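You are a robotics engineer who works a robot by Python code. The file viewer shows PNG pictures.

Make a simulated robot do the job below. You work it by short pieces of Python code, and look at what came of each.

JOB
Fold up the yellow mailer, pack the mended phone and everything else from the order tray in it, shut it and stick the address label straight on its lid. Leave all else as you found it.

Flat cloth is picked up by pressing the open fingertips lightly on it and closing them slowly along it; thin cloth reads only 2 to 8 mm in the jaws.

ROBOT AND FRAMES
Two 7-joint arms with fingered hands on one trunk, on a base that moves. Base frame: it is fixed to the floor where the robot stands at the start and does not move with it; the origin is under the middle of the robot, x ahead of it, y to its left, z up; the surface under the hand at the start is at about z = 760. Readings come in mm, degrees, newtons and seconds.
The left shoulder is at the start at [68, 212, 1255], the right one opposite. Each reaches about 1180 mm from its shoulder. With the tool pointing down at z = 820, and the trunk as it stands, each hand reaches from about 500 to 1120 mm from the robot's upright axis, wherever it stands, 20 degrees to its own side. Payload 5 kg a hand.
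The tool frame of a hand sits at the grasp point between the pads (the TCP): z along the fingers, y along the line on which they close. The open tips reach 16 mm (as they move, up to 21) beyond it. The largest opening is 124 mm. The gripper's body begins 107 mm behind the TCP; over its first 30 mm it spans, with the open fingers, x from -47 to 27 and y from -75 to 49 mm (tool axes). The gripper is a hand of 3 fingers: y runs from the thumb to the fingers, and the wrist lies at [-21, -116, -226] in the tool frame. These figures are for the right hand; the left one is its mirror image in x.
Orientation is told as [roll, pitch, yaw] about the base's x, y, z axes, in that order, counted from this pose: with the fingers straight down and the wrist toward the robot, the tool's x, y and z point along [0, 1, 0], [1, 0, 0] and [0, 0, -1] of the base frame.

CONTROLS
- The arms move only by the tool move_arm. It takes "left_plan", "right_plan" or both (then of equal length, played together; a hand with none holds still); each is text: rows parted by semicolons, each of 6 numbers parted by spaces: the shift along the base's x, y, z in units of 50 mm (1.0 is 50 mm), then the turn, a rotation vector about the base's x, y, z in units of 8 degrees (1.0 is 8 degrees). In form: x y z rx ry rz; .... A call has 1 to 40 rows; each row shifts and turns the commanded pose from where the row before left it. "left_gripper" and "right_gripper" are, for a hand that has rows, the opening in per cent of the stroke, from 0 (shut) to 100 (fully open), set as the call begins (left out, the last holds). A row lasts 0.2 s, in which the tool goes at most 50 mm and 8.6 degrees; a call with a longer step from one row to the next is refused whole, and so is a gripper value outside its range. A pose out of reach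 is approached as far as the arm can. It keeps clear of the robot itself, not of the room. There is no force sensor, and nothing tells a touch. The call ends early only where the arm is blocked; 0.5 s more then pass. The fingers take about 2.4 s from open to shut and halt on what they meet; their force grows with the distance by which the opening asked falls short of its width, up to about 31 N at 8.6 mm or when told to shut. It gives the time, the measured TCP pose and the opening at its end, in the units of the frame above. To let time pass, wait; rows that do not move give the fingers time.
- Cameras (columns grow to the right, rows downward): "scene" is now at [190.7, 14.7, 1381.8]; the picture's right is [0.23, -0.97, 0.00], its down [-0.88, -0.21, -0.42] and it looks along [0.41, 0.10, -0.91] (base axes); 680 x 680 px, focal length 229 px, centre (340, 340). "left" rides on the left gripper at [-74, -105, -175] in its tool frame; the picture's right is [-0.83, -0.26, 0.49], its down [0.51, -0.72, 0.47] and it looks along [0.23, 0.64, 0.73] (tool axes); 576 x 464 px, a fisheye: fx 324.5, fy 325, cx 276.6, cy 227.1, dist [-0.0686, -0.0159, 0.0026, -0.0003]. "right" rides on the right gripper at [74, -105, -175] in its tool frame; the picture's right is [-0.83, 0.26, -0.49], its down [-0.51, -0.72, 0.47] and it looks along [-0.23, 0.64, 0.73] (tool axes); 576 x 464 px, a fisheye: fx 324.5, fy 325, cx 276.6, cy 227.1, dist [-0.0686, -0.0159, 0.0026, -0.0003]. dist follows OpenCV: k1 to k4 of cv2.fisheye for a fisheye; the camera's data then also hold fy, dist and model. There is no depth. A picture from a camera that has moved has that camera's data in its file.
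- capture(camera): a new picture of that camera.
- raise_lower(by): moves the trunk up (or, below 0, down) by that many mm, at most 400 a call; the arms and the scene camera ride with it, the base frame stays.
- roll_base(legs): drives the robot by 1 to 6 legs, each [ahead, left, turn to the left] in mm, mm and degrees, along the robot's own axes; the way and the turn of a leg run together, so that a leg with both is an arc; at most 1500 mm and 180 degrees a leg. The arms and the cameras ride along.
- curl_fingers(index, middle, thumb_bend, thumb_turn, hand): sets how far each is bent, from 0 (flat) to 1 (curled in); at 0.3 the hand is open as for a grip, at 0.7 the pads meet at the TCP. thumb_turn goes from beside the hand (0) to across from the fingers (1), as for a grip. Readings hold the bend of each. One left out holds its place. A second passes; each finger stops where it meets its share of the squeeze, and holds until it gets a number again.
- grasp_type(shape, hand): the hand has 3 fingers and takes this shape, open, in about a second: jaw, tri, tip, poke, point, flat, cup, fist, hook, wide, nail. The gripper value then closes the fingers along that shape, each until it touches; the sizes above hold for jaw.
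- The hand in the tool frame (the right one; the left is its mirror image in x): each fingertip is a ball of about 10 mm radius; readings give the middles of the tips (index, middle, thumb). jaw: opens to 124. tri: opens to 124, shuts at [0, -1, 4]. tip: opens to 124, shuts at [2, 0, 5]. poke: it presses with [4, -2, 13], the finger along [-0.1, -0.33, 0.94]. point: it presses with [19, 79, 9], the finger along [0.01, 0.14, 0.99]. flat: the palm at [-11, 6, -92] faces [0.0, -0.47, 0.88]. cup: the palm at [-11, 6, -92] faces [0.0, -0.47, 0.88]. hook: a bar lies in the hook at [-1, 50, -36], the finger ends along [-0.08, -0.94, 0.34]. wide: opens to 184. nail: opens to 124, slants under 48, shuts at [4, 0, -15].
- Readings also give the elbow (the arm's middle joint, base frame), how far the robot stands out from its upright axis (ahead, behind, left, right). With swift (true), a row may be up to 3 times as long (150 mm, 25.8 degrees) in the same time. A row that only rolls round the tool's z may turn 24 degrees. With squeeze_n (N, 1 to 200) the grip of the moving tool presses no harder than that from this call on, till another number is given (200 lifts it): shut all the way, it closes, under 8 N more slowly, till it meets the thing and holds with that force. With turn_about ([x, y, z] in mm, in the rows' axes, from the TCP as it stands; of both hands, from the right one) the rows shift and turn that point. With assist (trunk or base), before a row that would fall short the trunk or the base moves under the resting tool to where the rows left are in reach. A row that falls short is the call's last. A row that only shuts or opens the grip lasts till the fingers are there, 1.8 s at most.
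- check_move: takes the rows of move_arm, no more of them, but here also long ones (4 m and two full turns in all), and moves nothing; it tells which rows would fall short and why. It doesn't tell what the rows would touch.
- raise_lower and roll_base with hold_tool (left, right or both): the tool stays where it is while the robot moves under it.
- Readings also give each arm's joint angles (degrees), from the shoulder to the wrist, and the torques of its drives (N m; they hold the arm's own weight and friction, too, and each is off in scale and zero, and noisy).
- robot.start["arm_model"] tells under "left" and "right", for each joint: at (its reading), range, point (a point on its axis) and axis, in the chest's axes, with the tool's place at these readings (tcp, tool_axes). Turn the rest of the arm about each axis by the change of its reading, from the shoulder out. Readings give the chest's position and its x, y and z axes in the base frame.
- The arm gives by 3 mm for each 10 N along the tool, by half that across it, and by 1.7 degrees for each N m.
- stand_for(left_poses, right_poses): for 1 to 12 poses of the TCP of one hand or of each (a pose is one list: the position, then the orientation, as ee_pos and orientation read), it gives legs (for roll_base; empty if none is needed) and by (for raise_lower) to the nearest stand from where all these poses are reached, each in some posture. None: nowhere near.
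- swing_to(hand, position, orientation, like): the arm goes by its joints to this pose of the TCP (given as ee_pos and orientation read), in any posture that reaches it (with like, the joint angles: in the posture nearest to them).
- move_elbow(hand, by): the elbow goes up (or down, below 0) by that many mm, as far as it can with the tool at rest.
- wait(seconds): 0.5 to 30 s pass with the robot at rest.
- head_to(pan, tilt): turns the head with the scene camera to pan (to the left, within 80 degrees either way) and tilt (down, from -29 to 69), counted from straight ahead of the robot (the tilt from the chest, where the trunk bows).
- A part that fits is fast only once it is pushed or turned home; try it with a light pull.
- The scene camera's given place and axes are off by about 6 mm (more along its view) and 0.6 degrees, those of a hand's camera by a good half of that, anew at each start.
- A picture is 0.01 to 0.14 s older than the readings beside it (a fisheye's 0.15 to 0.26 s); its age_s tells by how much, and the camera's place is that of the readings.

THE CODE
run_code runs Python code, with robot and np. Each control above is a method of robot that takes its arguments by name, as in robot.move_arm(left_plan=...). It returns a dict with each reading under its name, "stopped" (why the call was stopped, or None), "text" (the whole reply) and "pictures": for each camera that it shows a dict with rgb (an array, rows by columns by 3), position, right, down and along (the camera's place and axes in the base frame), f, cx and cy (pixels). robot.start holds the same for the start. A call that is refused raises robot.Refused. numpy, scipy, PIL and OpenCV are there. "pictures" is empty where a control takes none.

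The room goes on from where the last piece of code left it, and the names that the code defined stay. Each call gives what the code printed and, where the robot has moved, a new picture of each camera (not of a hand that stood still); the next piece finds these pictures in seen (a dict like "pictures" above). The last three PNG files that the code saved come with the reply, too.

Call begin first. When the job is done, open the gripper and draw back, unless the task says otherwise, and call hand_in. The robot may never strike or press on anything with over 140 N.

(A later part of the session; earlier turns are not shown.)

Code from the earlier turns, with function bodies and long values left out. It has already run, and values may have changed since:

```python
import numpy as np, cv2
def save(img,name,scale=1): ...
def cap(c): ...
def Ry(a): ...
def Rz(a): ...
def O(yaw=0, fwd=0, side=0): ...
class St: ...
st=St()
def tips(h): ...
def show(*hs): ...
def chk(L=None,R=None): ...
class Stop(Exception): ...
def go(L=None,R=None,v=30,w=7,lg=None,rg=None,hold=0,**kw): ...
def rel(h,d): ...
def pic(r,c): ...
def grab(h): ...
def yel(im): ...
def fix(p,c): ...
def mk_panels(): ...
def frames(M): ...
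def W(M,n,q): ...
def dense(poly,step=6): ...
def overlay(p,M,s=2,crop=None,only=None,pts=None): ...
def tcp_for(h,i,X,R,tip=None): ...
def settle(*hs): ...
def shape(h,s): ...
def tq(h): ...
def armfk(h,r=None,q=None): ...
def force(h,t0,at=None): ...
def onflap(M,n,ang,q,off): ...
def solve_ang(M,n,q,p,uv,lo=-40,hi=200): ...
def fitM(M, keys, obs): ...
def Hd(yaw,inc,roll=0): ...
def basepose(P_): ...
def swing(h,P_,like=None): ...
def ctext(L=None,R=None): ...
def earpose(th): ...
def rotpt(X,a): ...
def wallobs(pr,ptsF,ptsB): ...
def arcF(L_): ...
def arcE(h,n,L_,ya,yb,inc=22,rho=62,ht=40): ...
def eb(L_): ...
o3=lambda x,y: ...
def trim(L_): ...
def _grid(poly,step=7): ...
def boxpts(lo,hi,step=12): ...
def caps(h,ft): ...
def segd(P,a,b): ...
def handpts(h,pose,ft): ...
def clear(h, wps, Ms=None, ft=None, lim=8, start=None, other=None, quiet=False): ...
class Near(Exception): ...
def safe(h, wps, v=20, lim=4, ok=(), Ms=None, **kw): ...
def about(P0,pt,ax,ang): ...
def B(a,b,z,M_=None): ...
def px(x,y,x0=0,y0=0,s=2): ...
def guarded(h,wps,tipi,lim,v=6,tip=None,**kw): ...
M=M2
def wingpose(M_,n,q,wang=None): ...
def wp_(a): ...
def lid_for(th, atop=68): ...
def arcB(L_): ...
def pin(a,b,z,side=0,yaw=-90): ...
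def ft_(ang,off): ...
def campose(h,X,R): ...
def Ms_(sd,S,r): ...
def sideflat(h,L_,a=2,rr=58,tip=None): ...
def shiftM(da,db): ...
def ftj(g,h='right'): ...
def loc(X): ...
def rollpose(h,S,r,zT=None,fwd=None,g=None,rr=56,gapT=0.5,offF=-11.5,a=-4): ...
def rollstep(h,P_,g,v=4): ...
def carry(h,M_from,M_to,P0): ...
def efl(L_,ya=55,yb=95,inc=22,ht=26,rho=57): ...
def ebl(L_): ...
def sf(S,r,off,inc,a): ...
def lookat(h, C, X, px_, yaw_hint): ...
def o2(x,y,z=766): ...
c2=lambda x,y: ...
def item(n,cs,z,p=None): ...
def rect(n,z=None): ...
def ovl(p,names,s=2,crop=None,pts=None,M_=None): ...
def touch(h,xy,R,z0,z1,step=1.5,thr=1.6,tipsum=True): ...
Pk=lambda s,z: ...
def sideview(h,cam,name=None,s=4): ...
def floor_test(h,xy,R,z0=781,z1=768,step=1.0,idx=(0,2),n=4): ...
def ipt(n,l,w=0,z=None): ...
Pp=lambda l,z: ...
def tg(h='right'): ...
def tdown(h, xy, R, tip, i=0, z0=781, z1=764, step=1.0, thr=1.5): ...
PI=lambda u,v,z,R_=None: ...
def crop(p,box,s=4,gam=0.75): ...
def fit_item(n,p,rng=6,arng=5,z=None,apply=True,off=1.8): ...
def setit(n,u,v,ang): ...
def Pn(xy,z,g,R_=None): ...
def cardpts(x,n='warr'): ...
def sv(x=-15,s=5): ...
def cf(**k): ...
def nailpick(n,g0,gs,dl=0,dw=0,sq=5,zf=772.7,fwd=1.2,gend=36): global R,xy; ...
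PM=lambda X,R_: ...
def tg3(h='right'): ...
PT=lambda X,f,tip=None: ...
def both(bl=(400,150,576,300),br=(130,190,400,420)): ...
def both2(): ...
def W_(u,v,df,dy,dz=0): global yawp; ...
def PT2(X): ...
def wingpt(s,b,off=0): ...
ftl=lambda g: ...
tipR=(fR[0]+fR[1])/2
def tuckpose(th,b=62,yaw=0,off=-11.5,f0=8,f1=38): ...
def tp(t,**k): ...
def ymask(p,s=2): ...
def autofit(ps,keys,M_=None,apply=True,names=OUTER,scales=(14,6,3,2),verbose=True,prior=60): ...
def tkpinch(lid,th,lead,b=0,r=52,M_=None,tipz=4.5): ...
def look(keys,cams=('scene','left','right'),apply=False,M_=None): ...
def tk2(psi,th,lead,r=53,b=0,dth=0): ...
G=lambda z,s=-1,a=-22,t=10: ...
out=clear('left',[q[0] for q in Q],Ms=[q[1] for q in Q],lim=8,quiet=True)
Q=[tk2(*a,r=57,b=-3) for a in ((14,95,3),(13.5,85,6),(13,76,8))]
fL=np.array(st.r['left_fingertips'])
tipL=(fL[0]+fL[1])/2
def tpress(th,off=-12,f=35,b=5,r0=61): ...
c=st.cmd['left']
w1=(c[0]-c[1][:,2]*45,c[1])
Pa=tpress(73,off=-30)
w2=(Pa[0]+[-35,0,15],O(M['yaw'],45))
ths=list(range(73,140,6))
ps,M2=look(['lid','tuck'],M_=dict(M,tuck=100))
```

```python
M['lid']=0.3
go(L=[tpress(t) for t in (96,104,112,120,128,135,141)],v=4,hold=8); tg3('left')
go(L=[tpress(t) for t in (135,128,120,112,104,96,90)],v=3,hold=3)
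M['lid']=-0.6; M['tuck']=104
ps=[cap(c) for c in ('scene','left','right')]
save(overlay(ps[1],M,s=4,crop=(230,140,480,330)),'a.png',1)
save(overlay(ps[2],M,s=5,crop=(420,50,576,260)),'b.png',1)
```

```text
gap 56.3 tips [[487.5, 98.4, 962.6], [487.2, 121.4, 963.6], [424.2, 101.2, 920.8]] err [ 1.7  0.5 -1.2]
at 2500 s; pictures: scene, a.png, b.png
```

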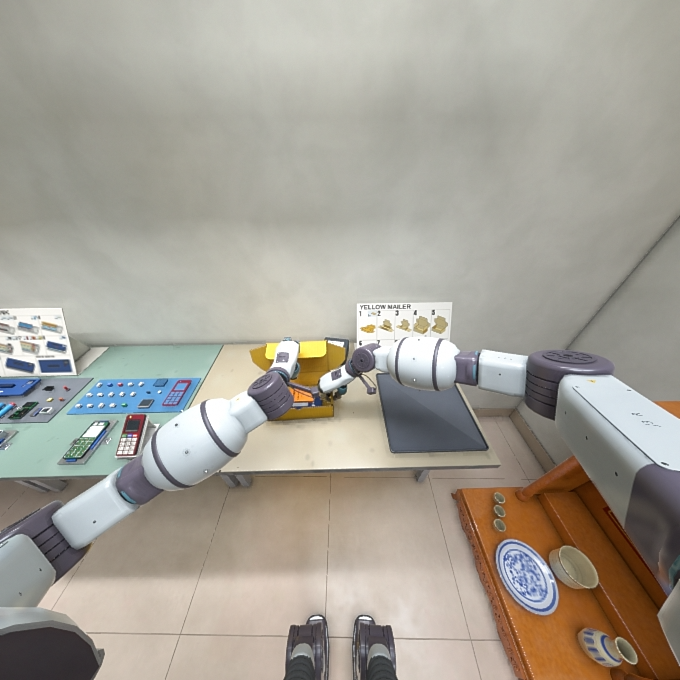

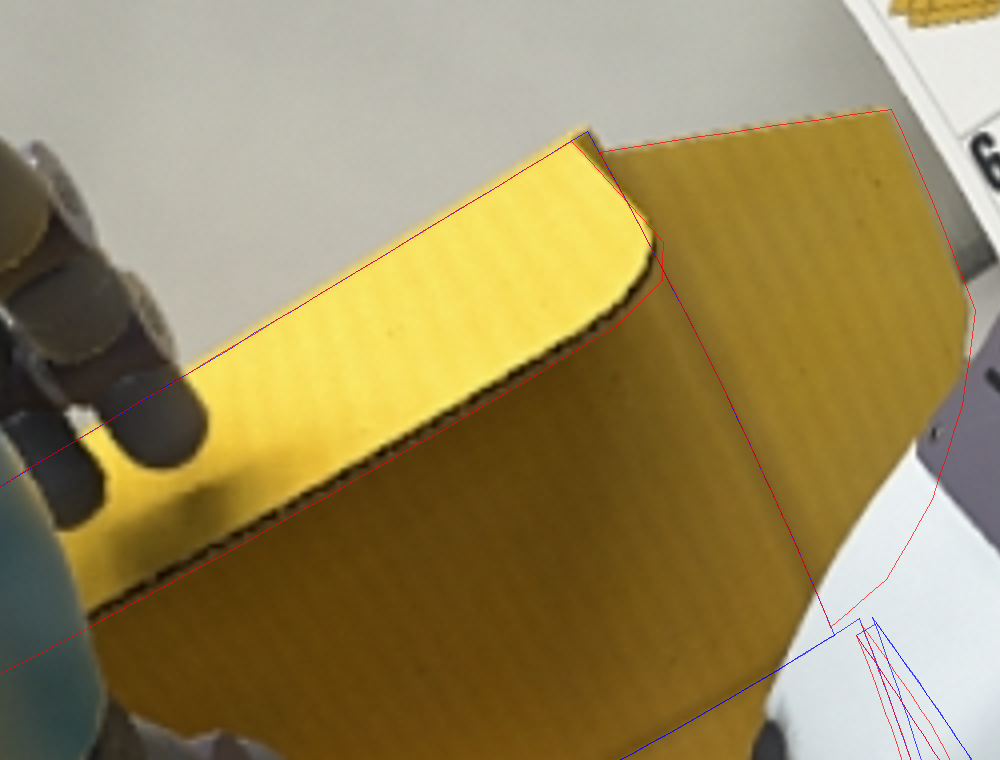

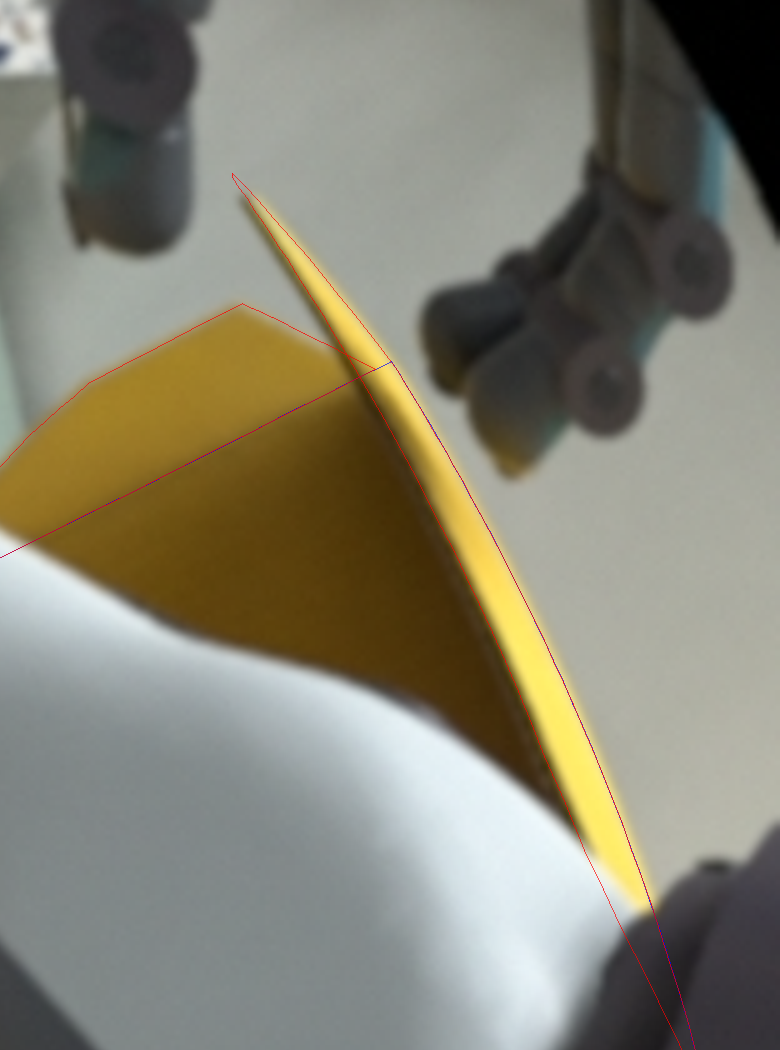

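```python
M.update(tuck=105,lid=-0.5,wL=-6)
def wpose(side,th,off=-11.5,s=78,r0=60,rot=50,lid=None,th0=-5,th1=128,rotoff=0,tipv=None,M_=None):
    # side +1: left wing with left hand; -1: right wing with right hand
    n='wL' if side>0 else 'wR'; M2=dict(M_ or M); M2[n]=th
    if lid is not None: M2['lid']=lid
    f=np.clip((th-th0)/(th1-th0),0,1.2); a=rotoff+rot*f; r=r0-np.radians(max(th-th0,0)-rot*f)*10
    X=W(M2,n,(156+s,side*(111.5+r),off)); R_=O(M2['yaw']+side*a,0,-side*80)
    t=(tipL if side>0 else tipR) if tipv is None else tipv
    return (X-R_@t,R_),M2
ths=list(range(-5,120,8))
Q=[wpose(1,t) for t in ths]
S0=wpose(1,-5,off=-24)[0]; S1=(S0[0]+Rz(M['yaw'])@[0,50,5],S0[1])
c=st.cmd['left']; app=[(c[0]+[-45,30,30],c[1]),(np.array([400,260,1020.]),O(0,20,-35)),(S1[0]+[-10,15,35],O(M['yaw'],0,-70)),S1,S0]
clear('left',app,lim=15); ctext(L=app+[q[0] for q in Q])
clear('left',[q[0] for q in Q],Ms=[q[1] for q in Q],lim=25)
print(S0[0])
```

```text
left near: {'wL/tip0': (10, 4), 'wL/tip1': (11, 4)}
every row is in reach
left near: {'wL/f0': (6, 0), 'wL/tip0': (-2, 11), 'wL/f1': (14, 0), 'wL/tip1': (0, 0)}
[503.8 279.  919.4]
at 2500 s; pictures: scene
```

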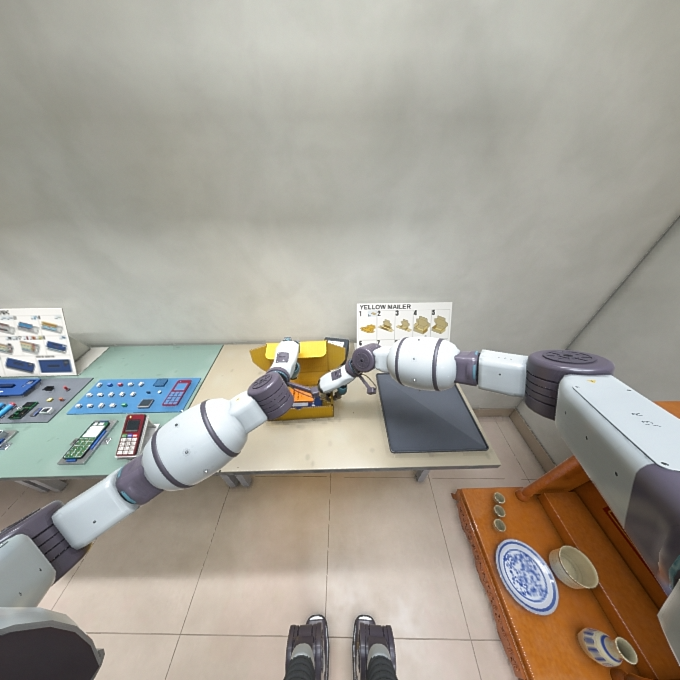

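```python
go(R=rel('right',[0,0,-1.5]),v=1)
safe('left',app,v=18,w=6,lim=5,hold=1); tg3('left'); show('left')
p=cap('left'); save(overlay(p,M,s=2,pts=tips('left')),'a.png',1)
go(L=[q[0] for q in Q[:9]],v=4,w=3,hold=1); tg3('left'); tg3()
ps,M2=look(['u','v','yaw','lid','wL'],M_=dict(Q[8][1],lid=12,wL=45))
save(overlay(ps[1],M2,s=2,pts=tips('left')),'b.png',1)
save(overlay(ps[2],M2,s=2,pts=tips('left')),'c.png',1)
```

```text
gap 56.1 tips [[542.5, 275.8, 922.8], [541.8, 281.3, 899.5], [466.9, 273.8, 915.8]] err [ 1.7  0.7 -2.9]
left pos [505.5 279.7 916.5] err [ 1.7  0.7 -2.9] rerr [-0.   0.1 -0.3] gap 56.1 tips [[542.5, 275.8, 922.8], [541.8, 281.3, 899.5], [466.9, 273.8, 915.8]] q [31.3, 42.6, -26.3, 64.3, 139.1, -48.0, -15.7] elb [ -48.8  469.6 1056.4]
  gap 56.1 tips [[476.8, 250.0, 927.8], [476.4, 254.3, 904.9], [408.8, 217.1, 920.4]] err [ 1.9  0.3 -2.3]
  gap 10.1 tips [[410.5, -11.8, 808.4], [433.0, -8.1, 812.1], [418.5, -33.6, 811.3]] err [-2.2  0.3  6.2]
{'u': 436.9, 'v': 100.5, 'yaw': 4.4, 'lid': 28.5, 'wL': 14.1} inl 0.68 med 1.49
at 2513 s; pictures: scene, left, a.png, b.png, c.png
```

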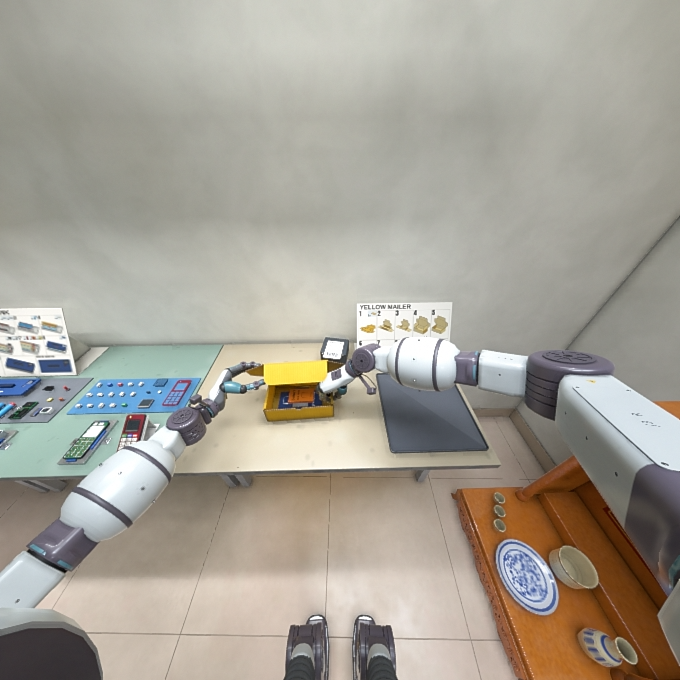

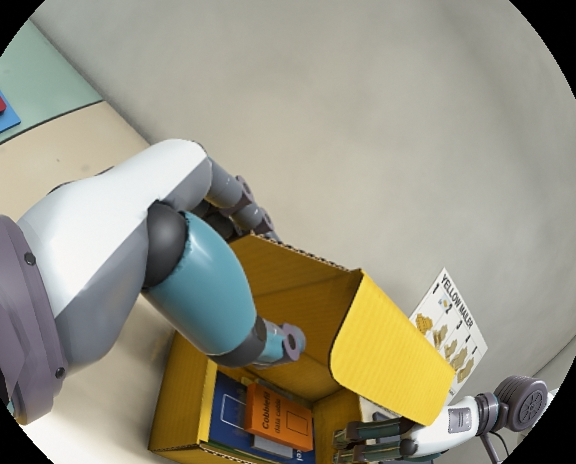

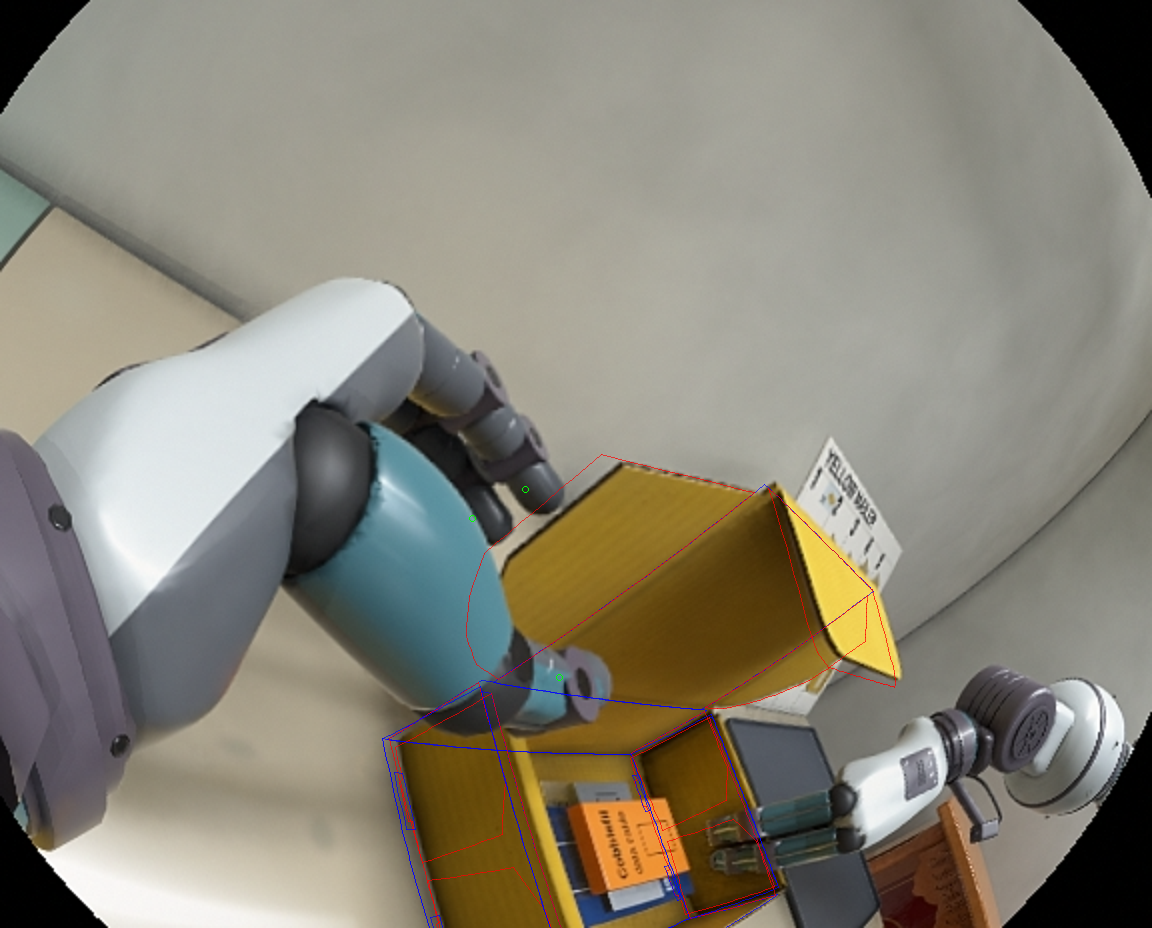

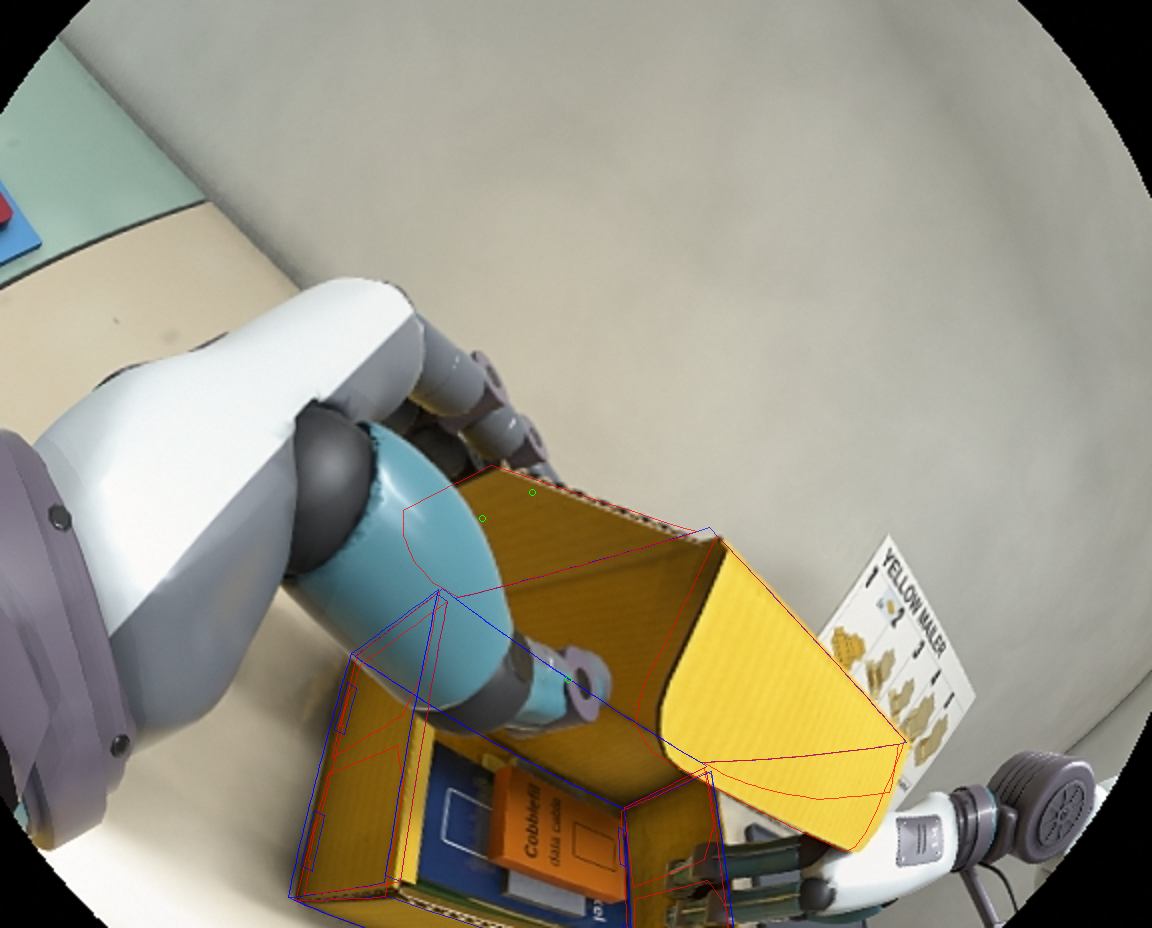

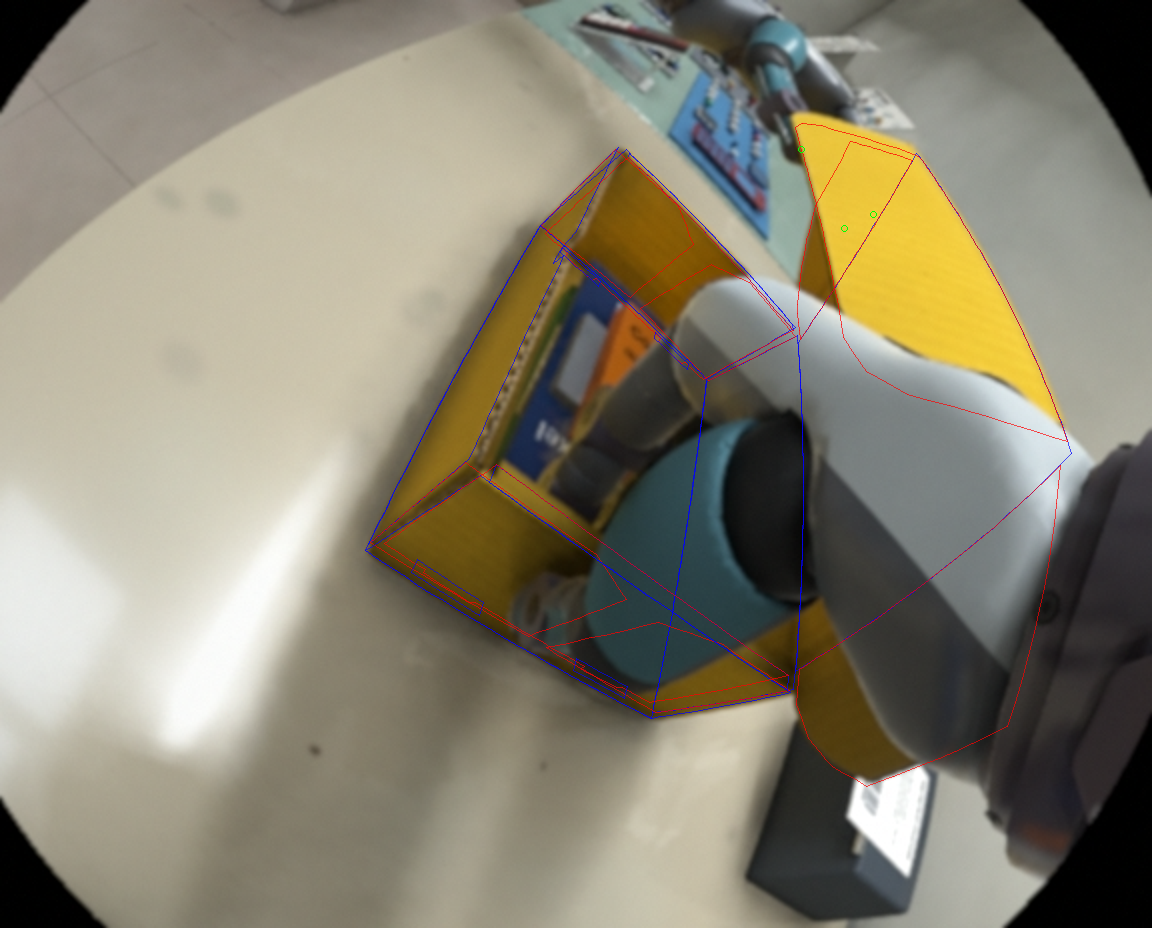

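```python
go(L=[q[0] for q in Q[:8][::-1]]+[S0,S1],v=5,w=4,hold=1)
ps,M2=look(['u','v','yaw','lid','wL'],M_=dict(M,lid=8,wL=0))
save(overlay(ps[1],M2,s=2,pts=tips('left')),'b.png',1)
save(overlay(ps[2],M2,s=2,pts=tips('left')),'c.png',1)
save(overlay(ps[0],M2,s=5,crop=(200,320,380,470)),'a.png',1)
```

```text
{'u': 436.7, 'v': 100.2, 'yaw': 4.4, 'lid': 17.5, 'wL': 2.6} inl 0.69 med 1.85
at 2520 s; pictures: scene, left, b.png, c.png, a.png
```

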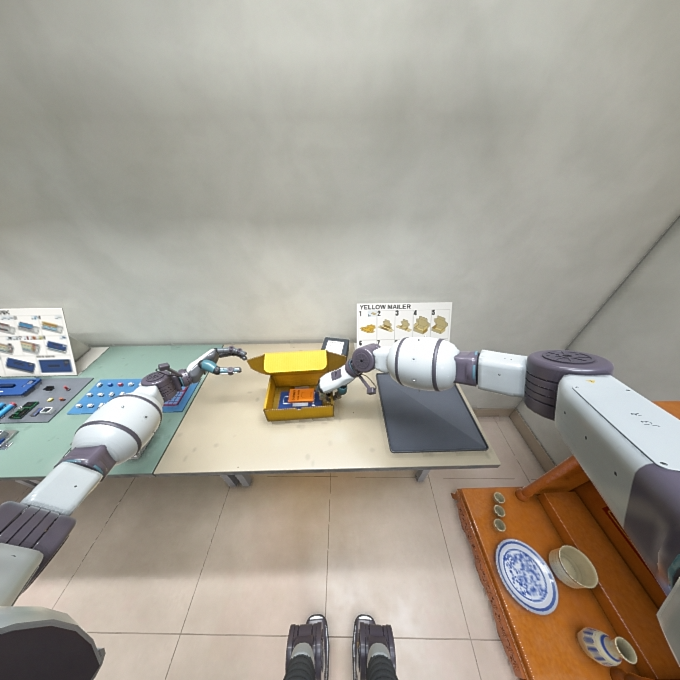

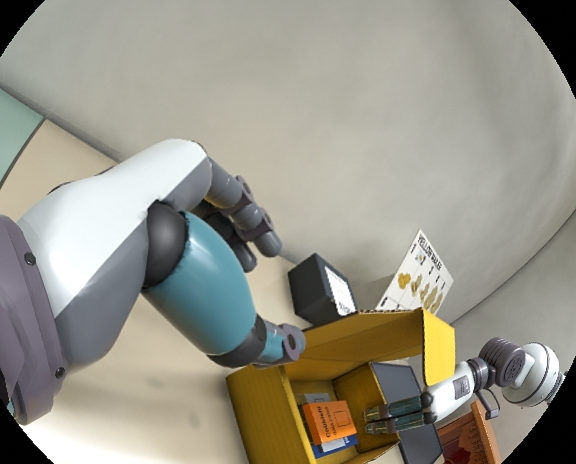

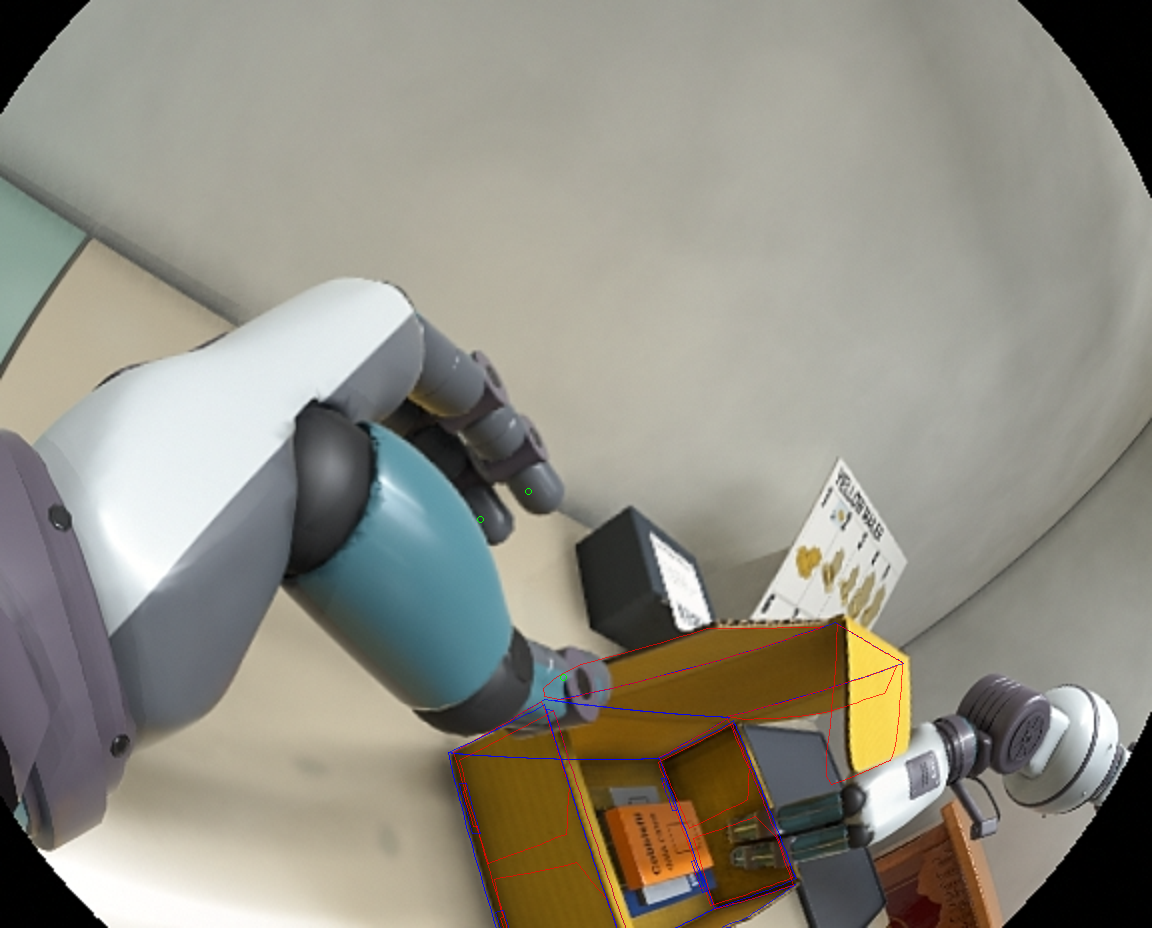

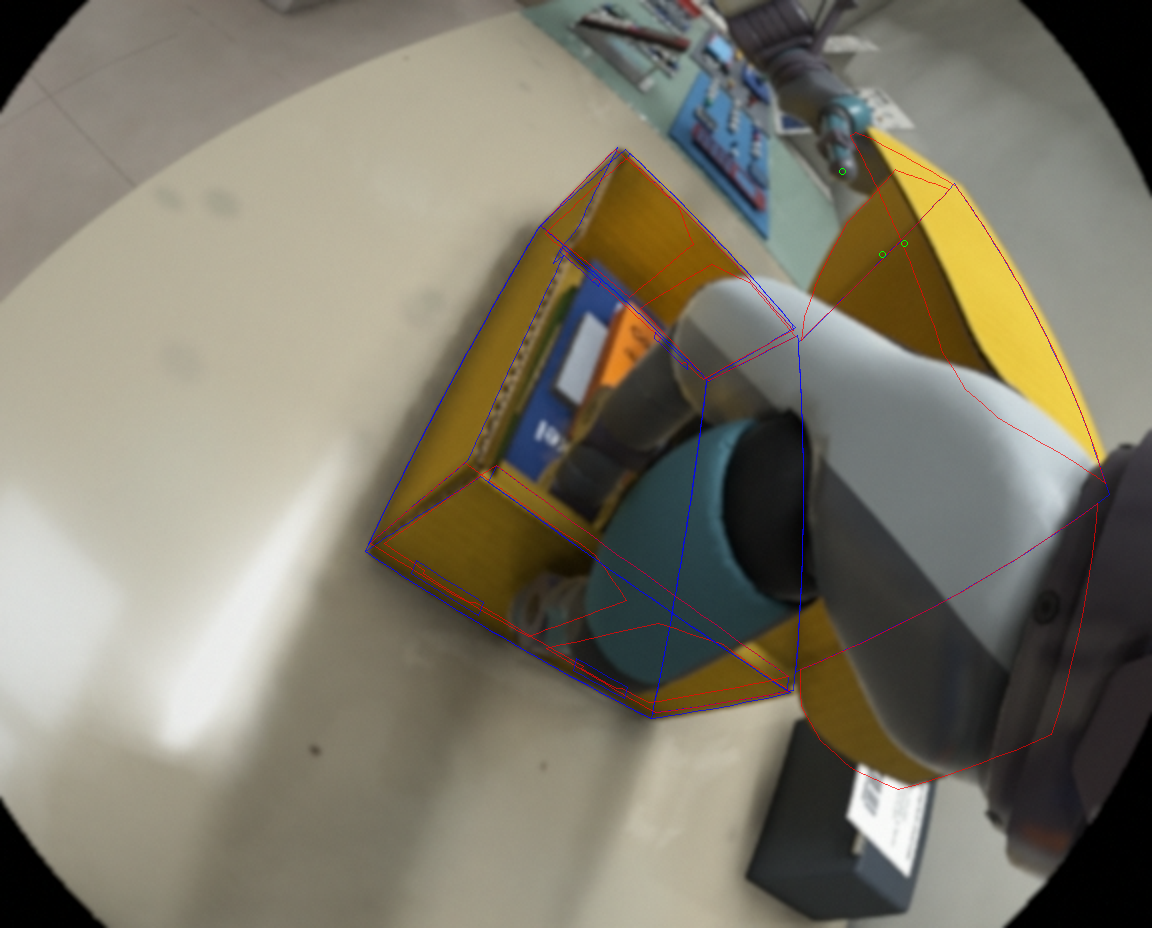

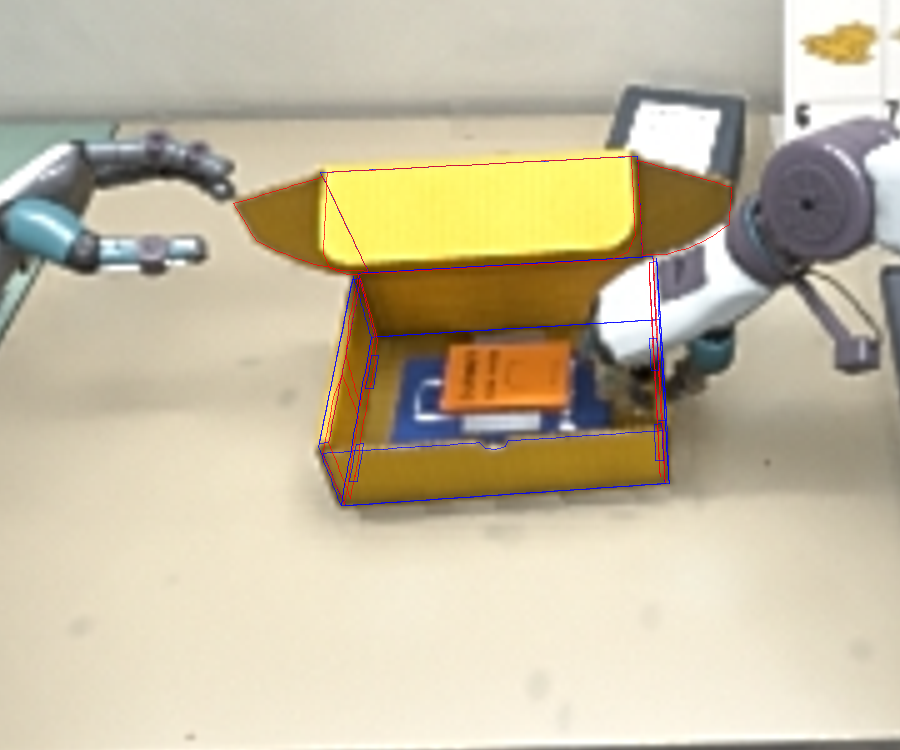

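```python
M.update(u=436.9,v=100.3,yaw=4.4,lid=17.5,wL=2.6)
print(solve_ang(M,'tuck',(382,97),ps[2],px(865,126)))
M['tuck']=99
def wpinch(side,lid,th,lead,s=96,r=53,inc=10,M_=None):
    n='wL' if side>0 else 'wR'; M2=dict(M_ or M,lid=lid); M2[n]=th
    X=W(M2,n,(156+s,side*(111.5+r),-1.0))
    R_=Rz(M2['yaw'])@Ry(-(lid+M2['B']-90))@Rz(side*(th+lead))@O(0,0,-side*(90-inc))
    return (X-R_[:,2]*4.5,R_),M2
wsched=[(17.5,2.6,8),(10,6,14),(4,12,18),(2,25,16),(2,40,12),(2,55,8),(2,70,5),(2,85,2),(2,100,0),(2,110,-3)]
Q=[wpinch(1,*a) for a in wsched]; P1=Q[0][0]; P1o=(P1[0]-P1[1][:,2]*48,P1[1])
clear('left',[P1o,P1],lim=15); ctext(L=[P1o]+[q[0] for q in Q])
clear('left',[q[0] for q in Q],Ms=[q[1] for q in Q],ft=ftl(0),lim=25)
```

```text
(np.float64(98.5), np.float64(3.5))
left near: {}
every row is in reach
left near: {'wL/f0': (3, 2), 'wL/tip0': (1, 9), 'wL/f1': (10, 2), 'wL/tip1': (-1, 2), 'wL/th': (5, 9), 'wL/tip2': (-1, 2), 'tuck/th': (19, 9), 'tuck/f0': (24, 9)}
at 2520 s; pictures: scene
```

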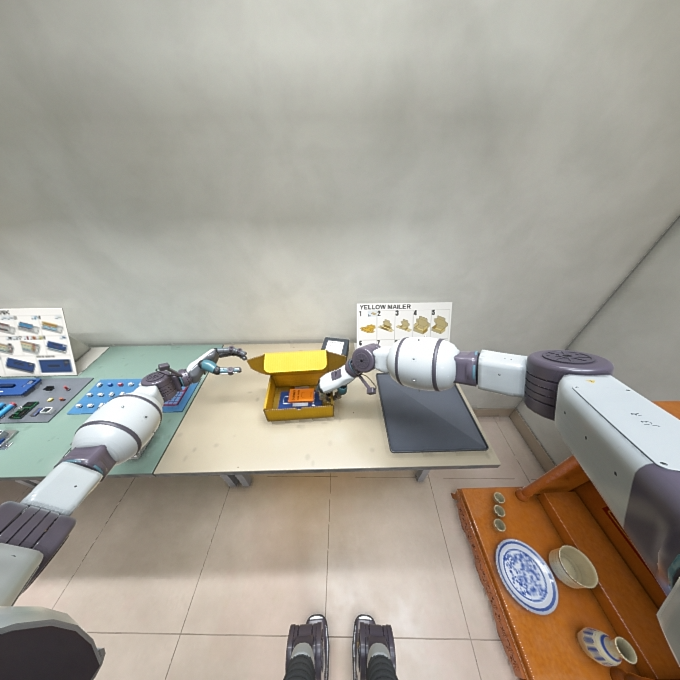

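```python
safe('left',[P1o],v=12,w=5,lim=6,lg=30); go(L=P1,v=8,hold=1); tg3('left')
p=cap('left'); save(overlay(p,M,s=3,crop=(150,170,500,464),pts=tips('left')),'a.png',1)
go(L=rel('left',[0,0,0]),lg=0,squeeze_n=200,hold=7); tg3('left')
for q in Q[1:6]:
    go(L=q[0],v=3.5,w=2.5); tg3('left')
go(L=rel('left',[0,0,0]),hold=1); tg3()
ps,M2=look(['u','v','yaw','lid','wL'],M_=dict(Q[5][1],lid=6,wL=45))
save(overlay(ps[1],M2,s=2,pts=tips('left')),'b.png',1)
save(overlay(ps[2],M2,s=2,pts=tips('left')),'c.png',1)
```

```text
gap 35.3 tips [[510.1, 274.0, 944.4], [515.0, 277.7, 922.7], [457.9, 261.0, 924.2]] err [ 3.6 -0.4 -0.4]
  gap 0.0 tips [[489.8, 267.9, 938.4], [495.7, 273.2, 918.7], [474.7, 267.2, 928.1]] err [ 3.4 -0.8 -0.4]
  gap 0.0 tips [[499.3, 269.4, 938.4], [501.8, 274.5, 918.0], [483.4, 265.8, 930.3]] err [ 2.9 -0.9 -1.8]
  gap 0.0 tips [[504.6, 269.2, 937.5], [503.9, 274.3, 916.4], [488.8, 262.7, 931.0]] err [ 3.2 -1.8 -3.2]
  gap 0.0 tips [[494.8, 269.0, 938.3], [492.9, 274.0, 916.7], [480.3, 259.6, 932.4]] err [ 1.6  1.1 -2.8]
  gap 0.0 tips [[485.7, 261.2, 939.2], [482.4, 265.9, 915.0], [472.2, 249.4, 930.5]] err [ 3.4  0.5 -4.9]
  gap 0.0 tips [[476.1, 250.7, 941.8], [472.1, 254.8, 917.6], [465.3, 236.6, 932.9]] err [ 3.5 -0.2 -2.6]
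  gap 10.1 tips [[410.3, -12.6, 807.4], [432.7, -8.9, 811.1], [418.2, -34.4, 810.3]] err [-2.5 -0.4  5.2]
{'u': 439.1, 'v': 99.5, 'yaw': 3.4, 'lid': 7.8, 'wL': 44.3} inl 0.7 med 1.54
at 2534 s; pictures: scene, left, a.png, b.png, c.png
```

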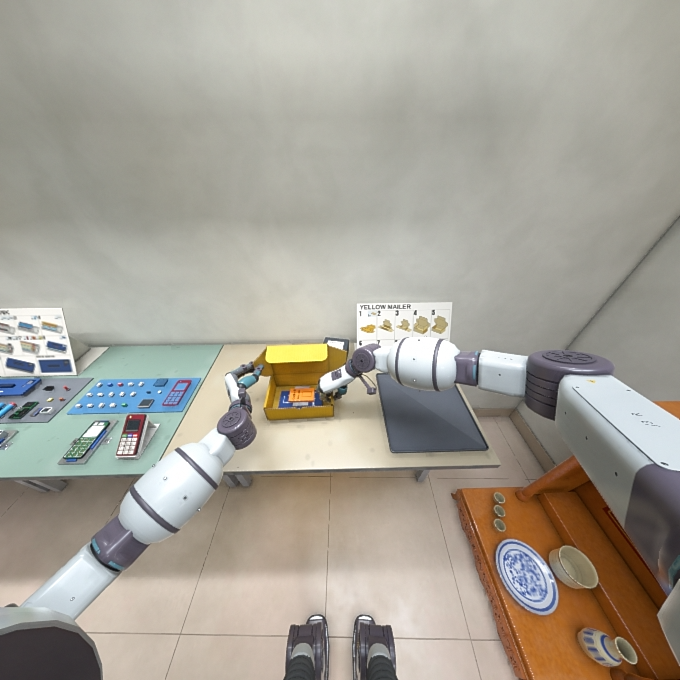

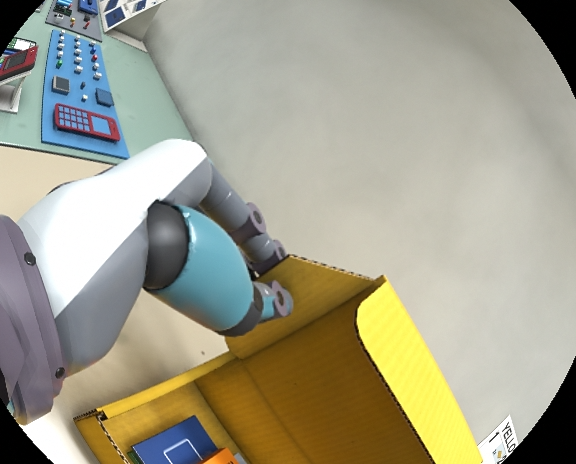

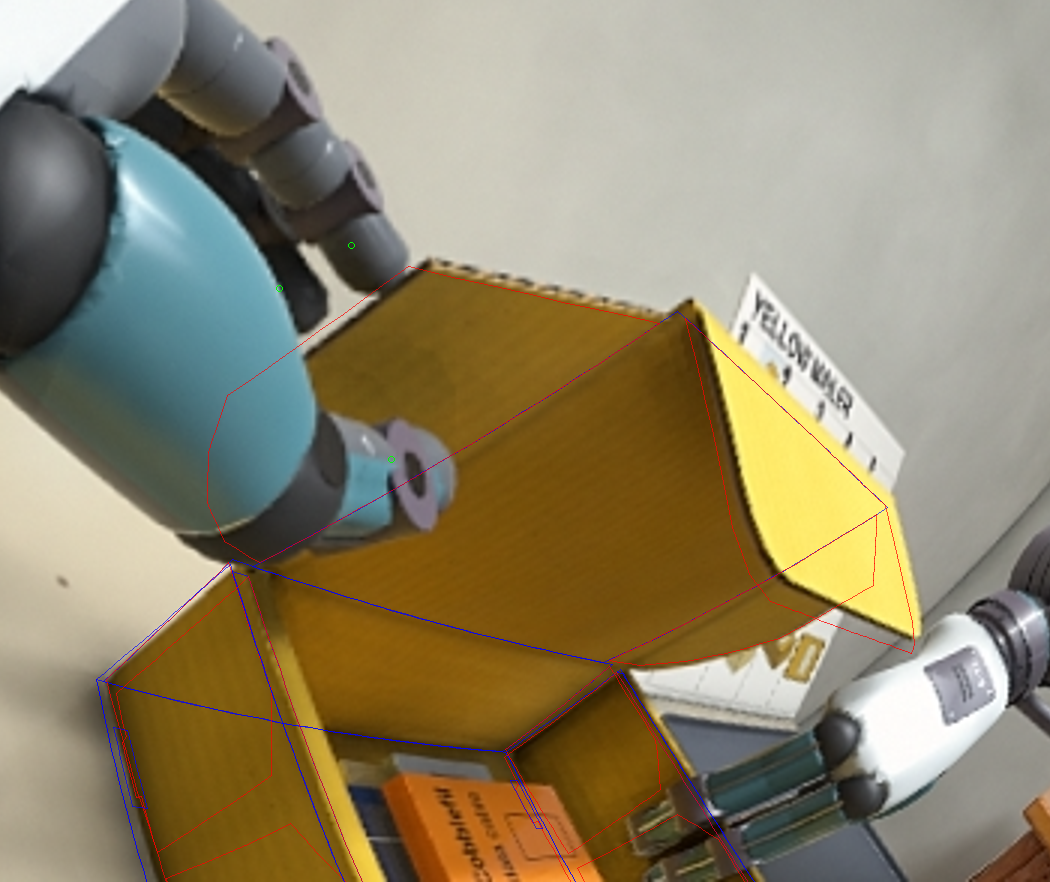

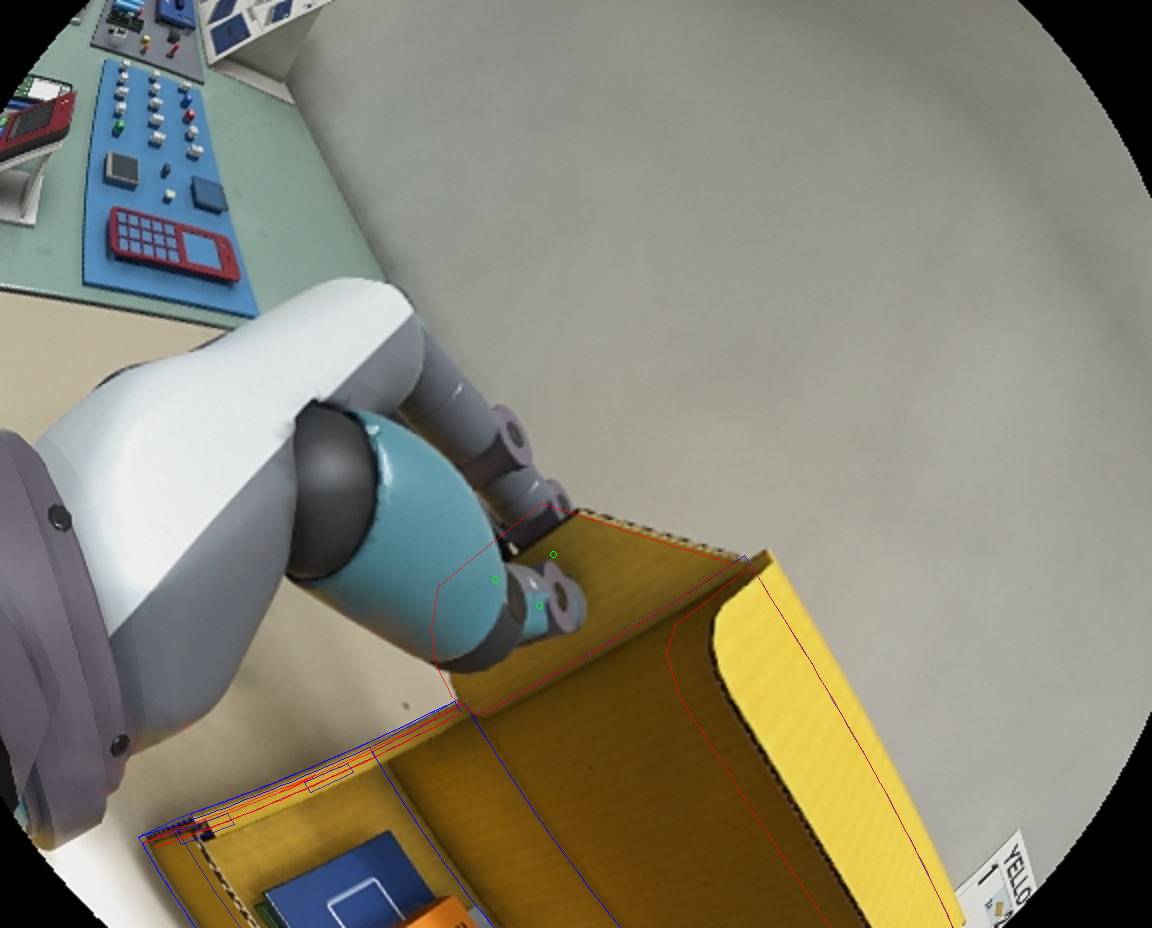

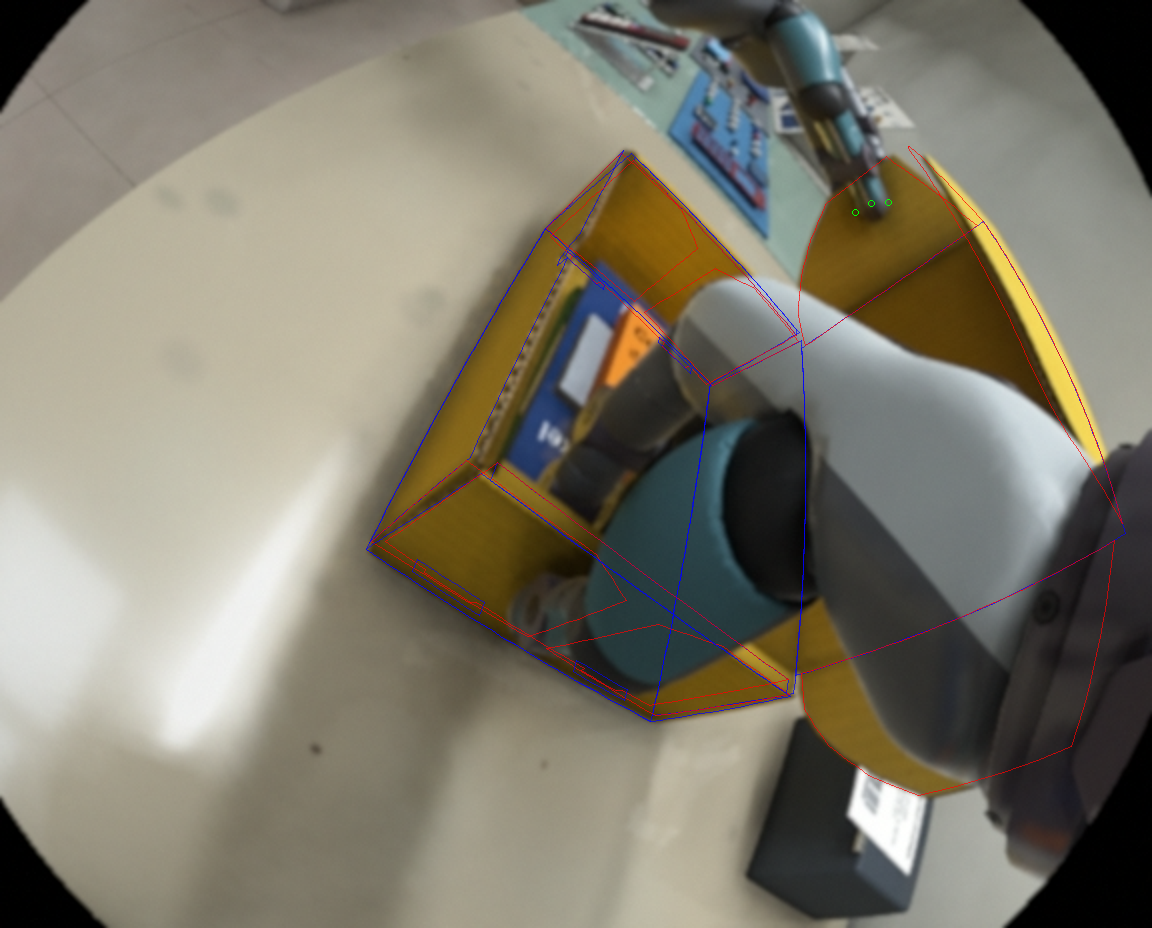

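```python
for q in Q[6:]:
    go(L=q[0],v=3.5,w=2.5)
go(L=rel('left',[0,0,0]),hold=5); tg3('left'); show('left')
ps,M2=look(['lid','wL'],M_=dict(Q[-1][1],lid=4,wL=105))
save(overlay(ps[1],M2,s=2,pts=tips('left')),'a.png',1)
Qb=[wpinch(1,*a) for a in ((2,98,2),(2,86,6),(2,76,8))]
go(L=[q[0] for q in Qb],v=3.5,w=2.5,hold=1)
go(L=rel('left',[0,0,0]),lg=45,hold=7)
c=st.cmd['left']; go(L=(c[0]-c[1][:,2]*45,c[1]),v=8)
ps,M2=look(['u','v','yaw','lid','wL'],M_=dict(M,lid=4,wL=75,tuck=96))
save(overlay(ps[1],M2,s=2,pts=tips('left')),'b.png',1)
save(overlay(ps[2],M2,s=2,pts=tips('left')),'c.png',1)
```

```text
gap 0.0 tips [[466.6, 202.7, 942.6], [461.1, 202.9, 918.0], [469.3, 186.1, 933.5]] err [ 3.1 -0.3 -2. ]
left pos [463.1 195.  934.6] err [ 3.1 -0.3 -2. ] rerr [-0.3 -0.2  0. ] gap 0.0 tips [[466.6, 202.7, 942.6], [461.1, 202.9, 918.0], [469.3, 186.1, 933.5]] q [21.2, 10.5, -30.7, 93.4, 114.3, 91.7, -15.6] elb [-85.2 226.5 919.1]
{'lid': 6.2, 'wL': 117.5} inl 0.36 med 5.38
{'u': 438.5, 'v': 99.7, 'yaw': 3.5, 'lid': 9.5, 'wL': 74.7} inl 0.63 med 1.57
at 2548 s; pictures: scene, left, a.png, b.png, c.png
```

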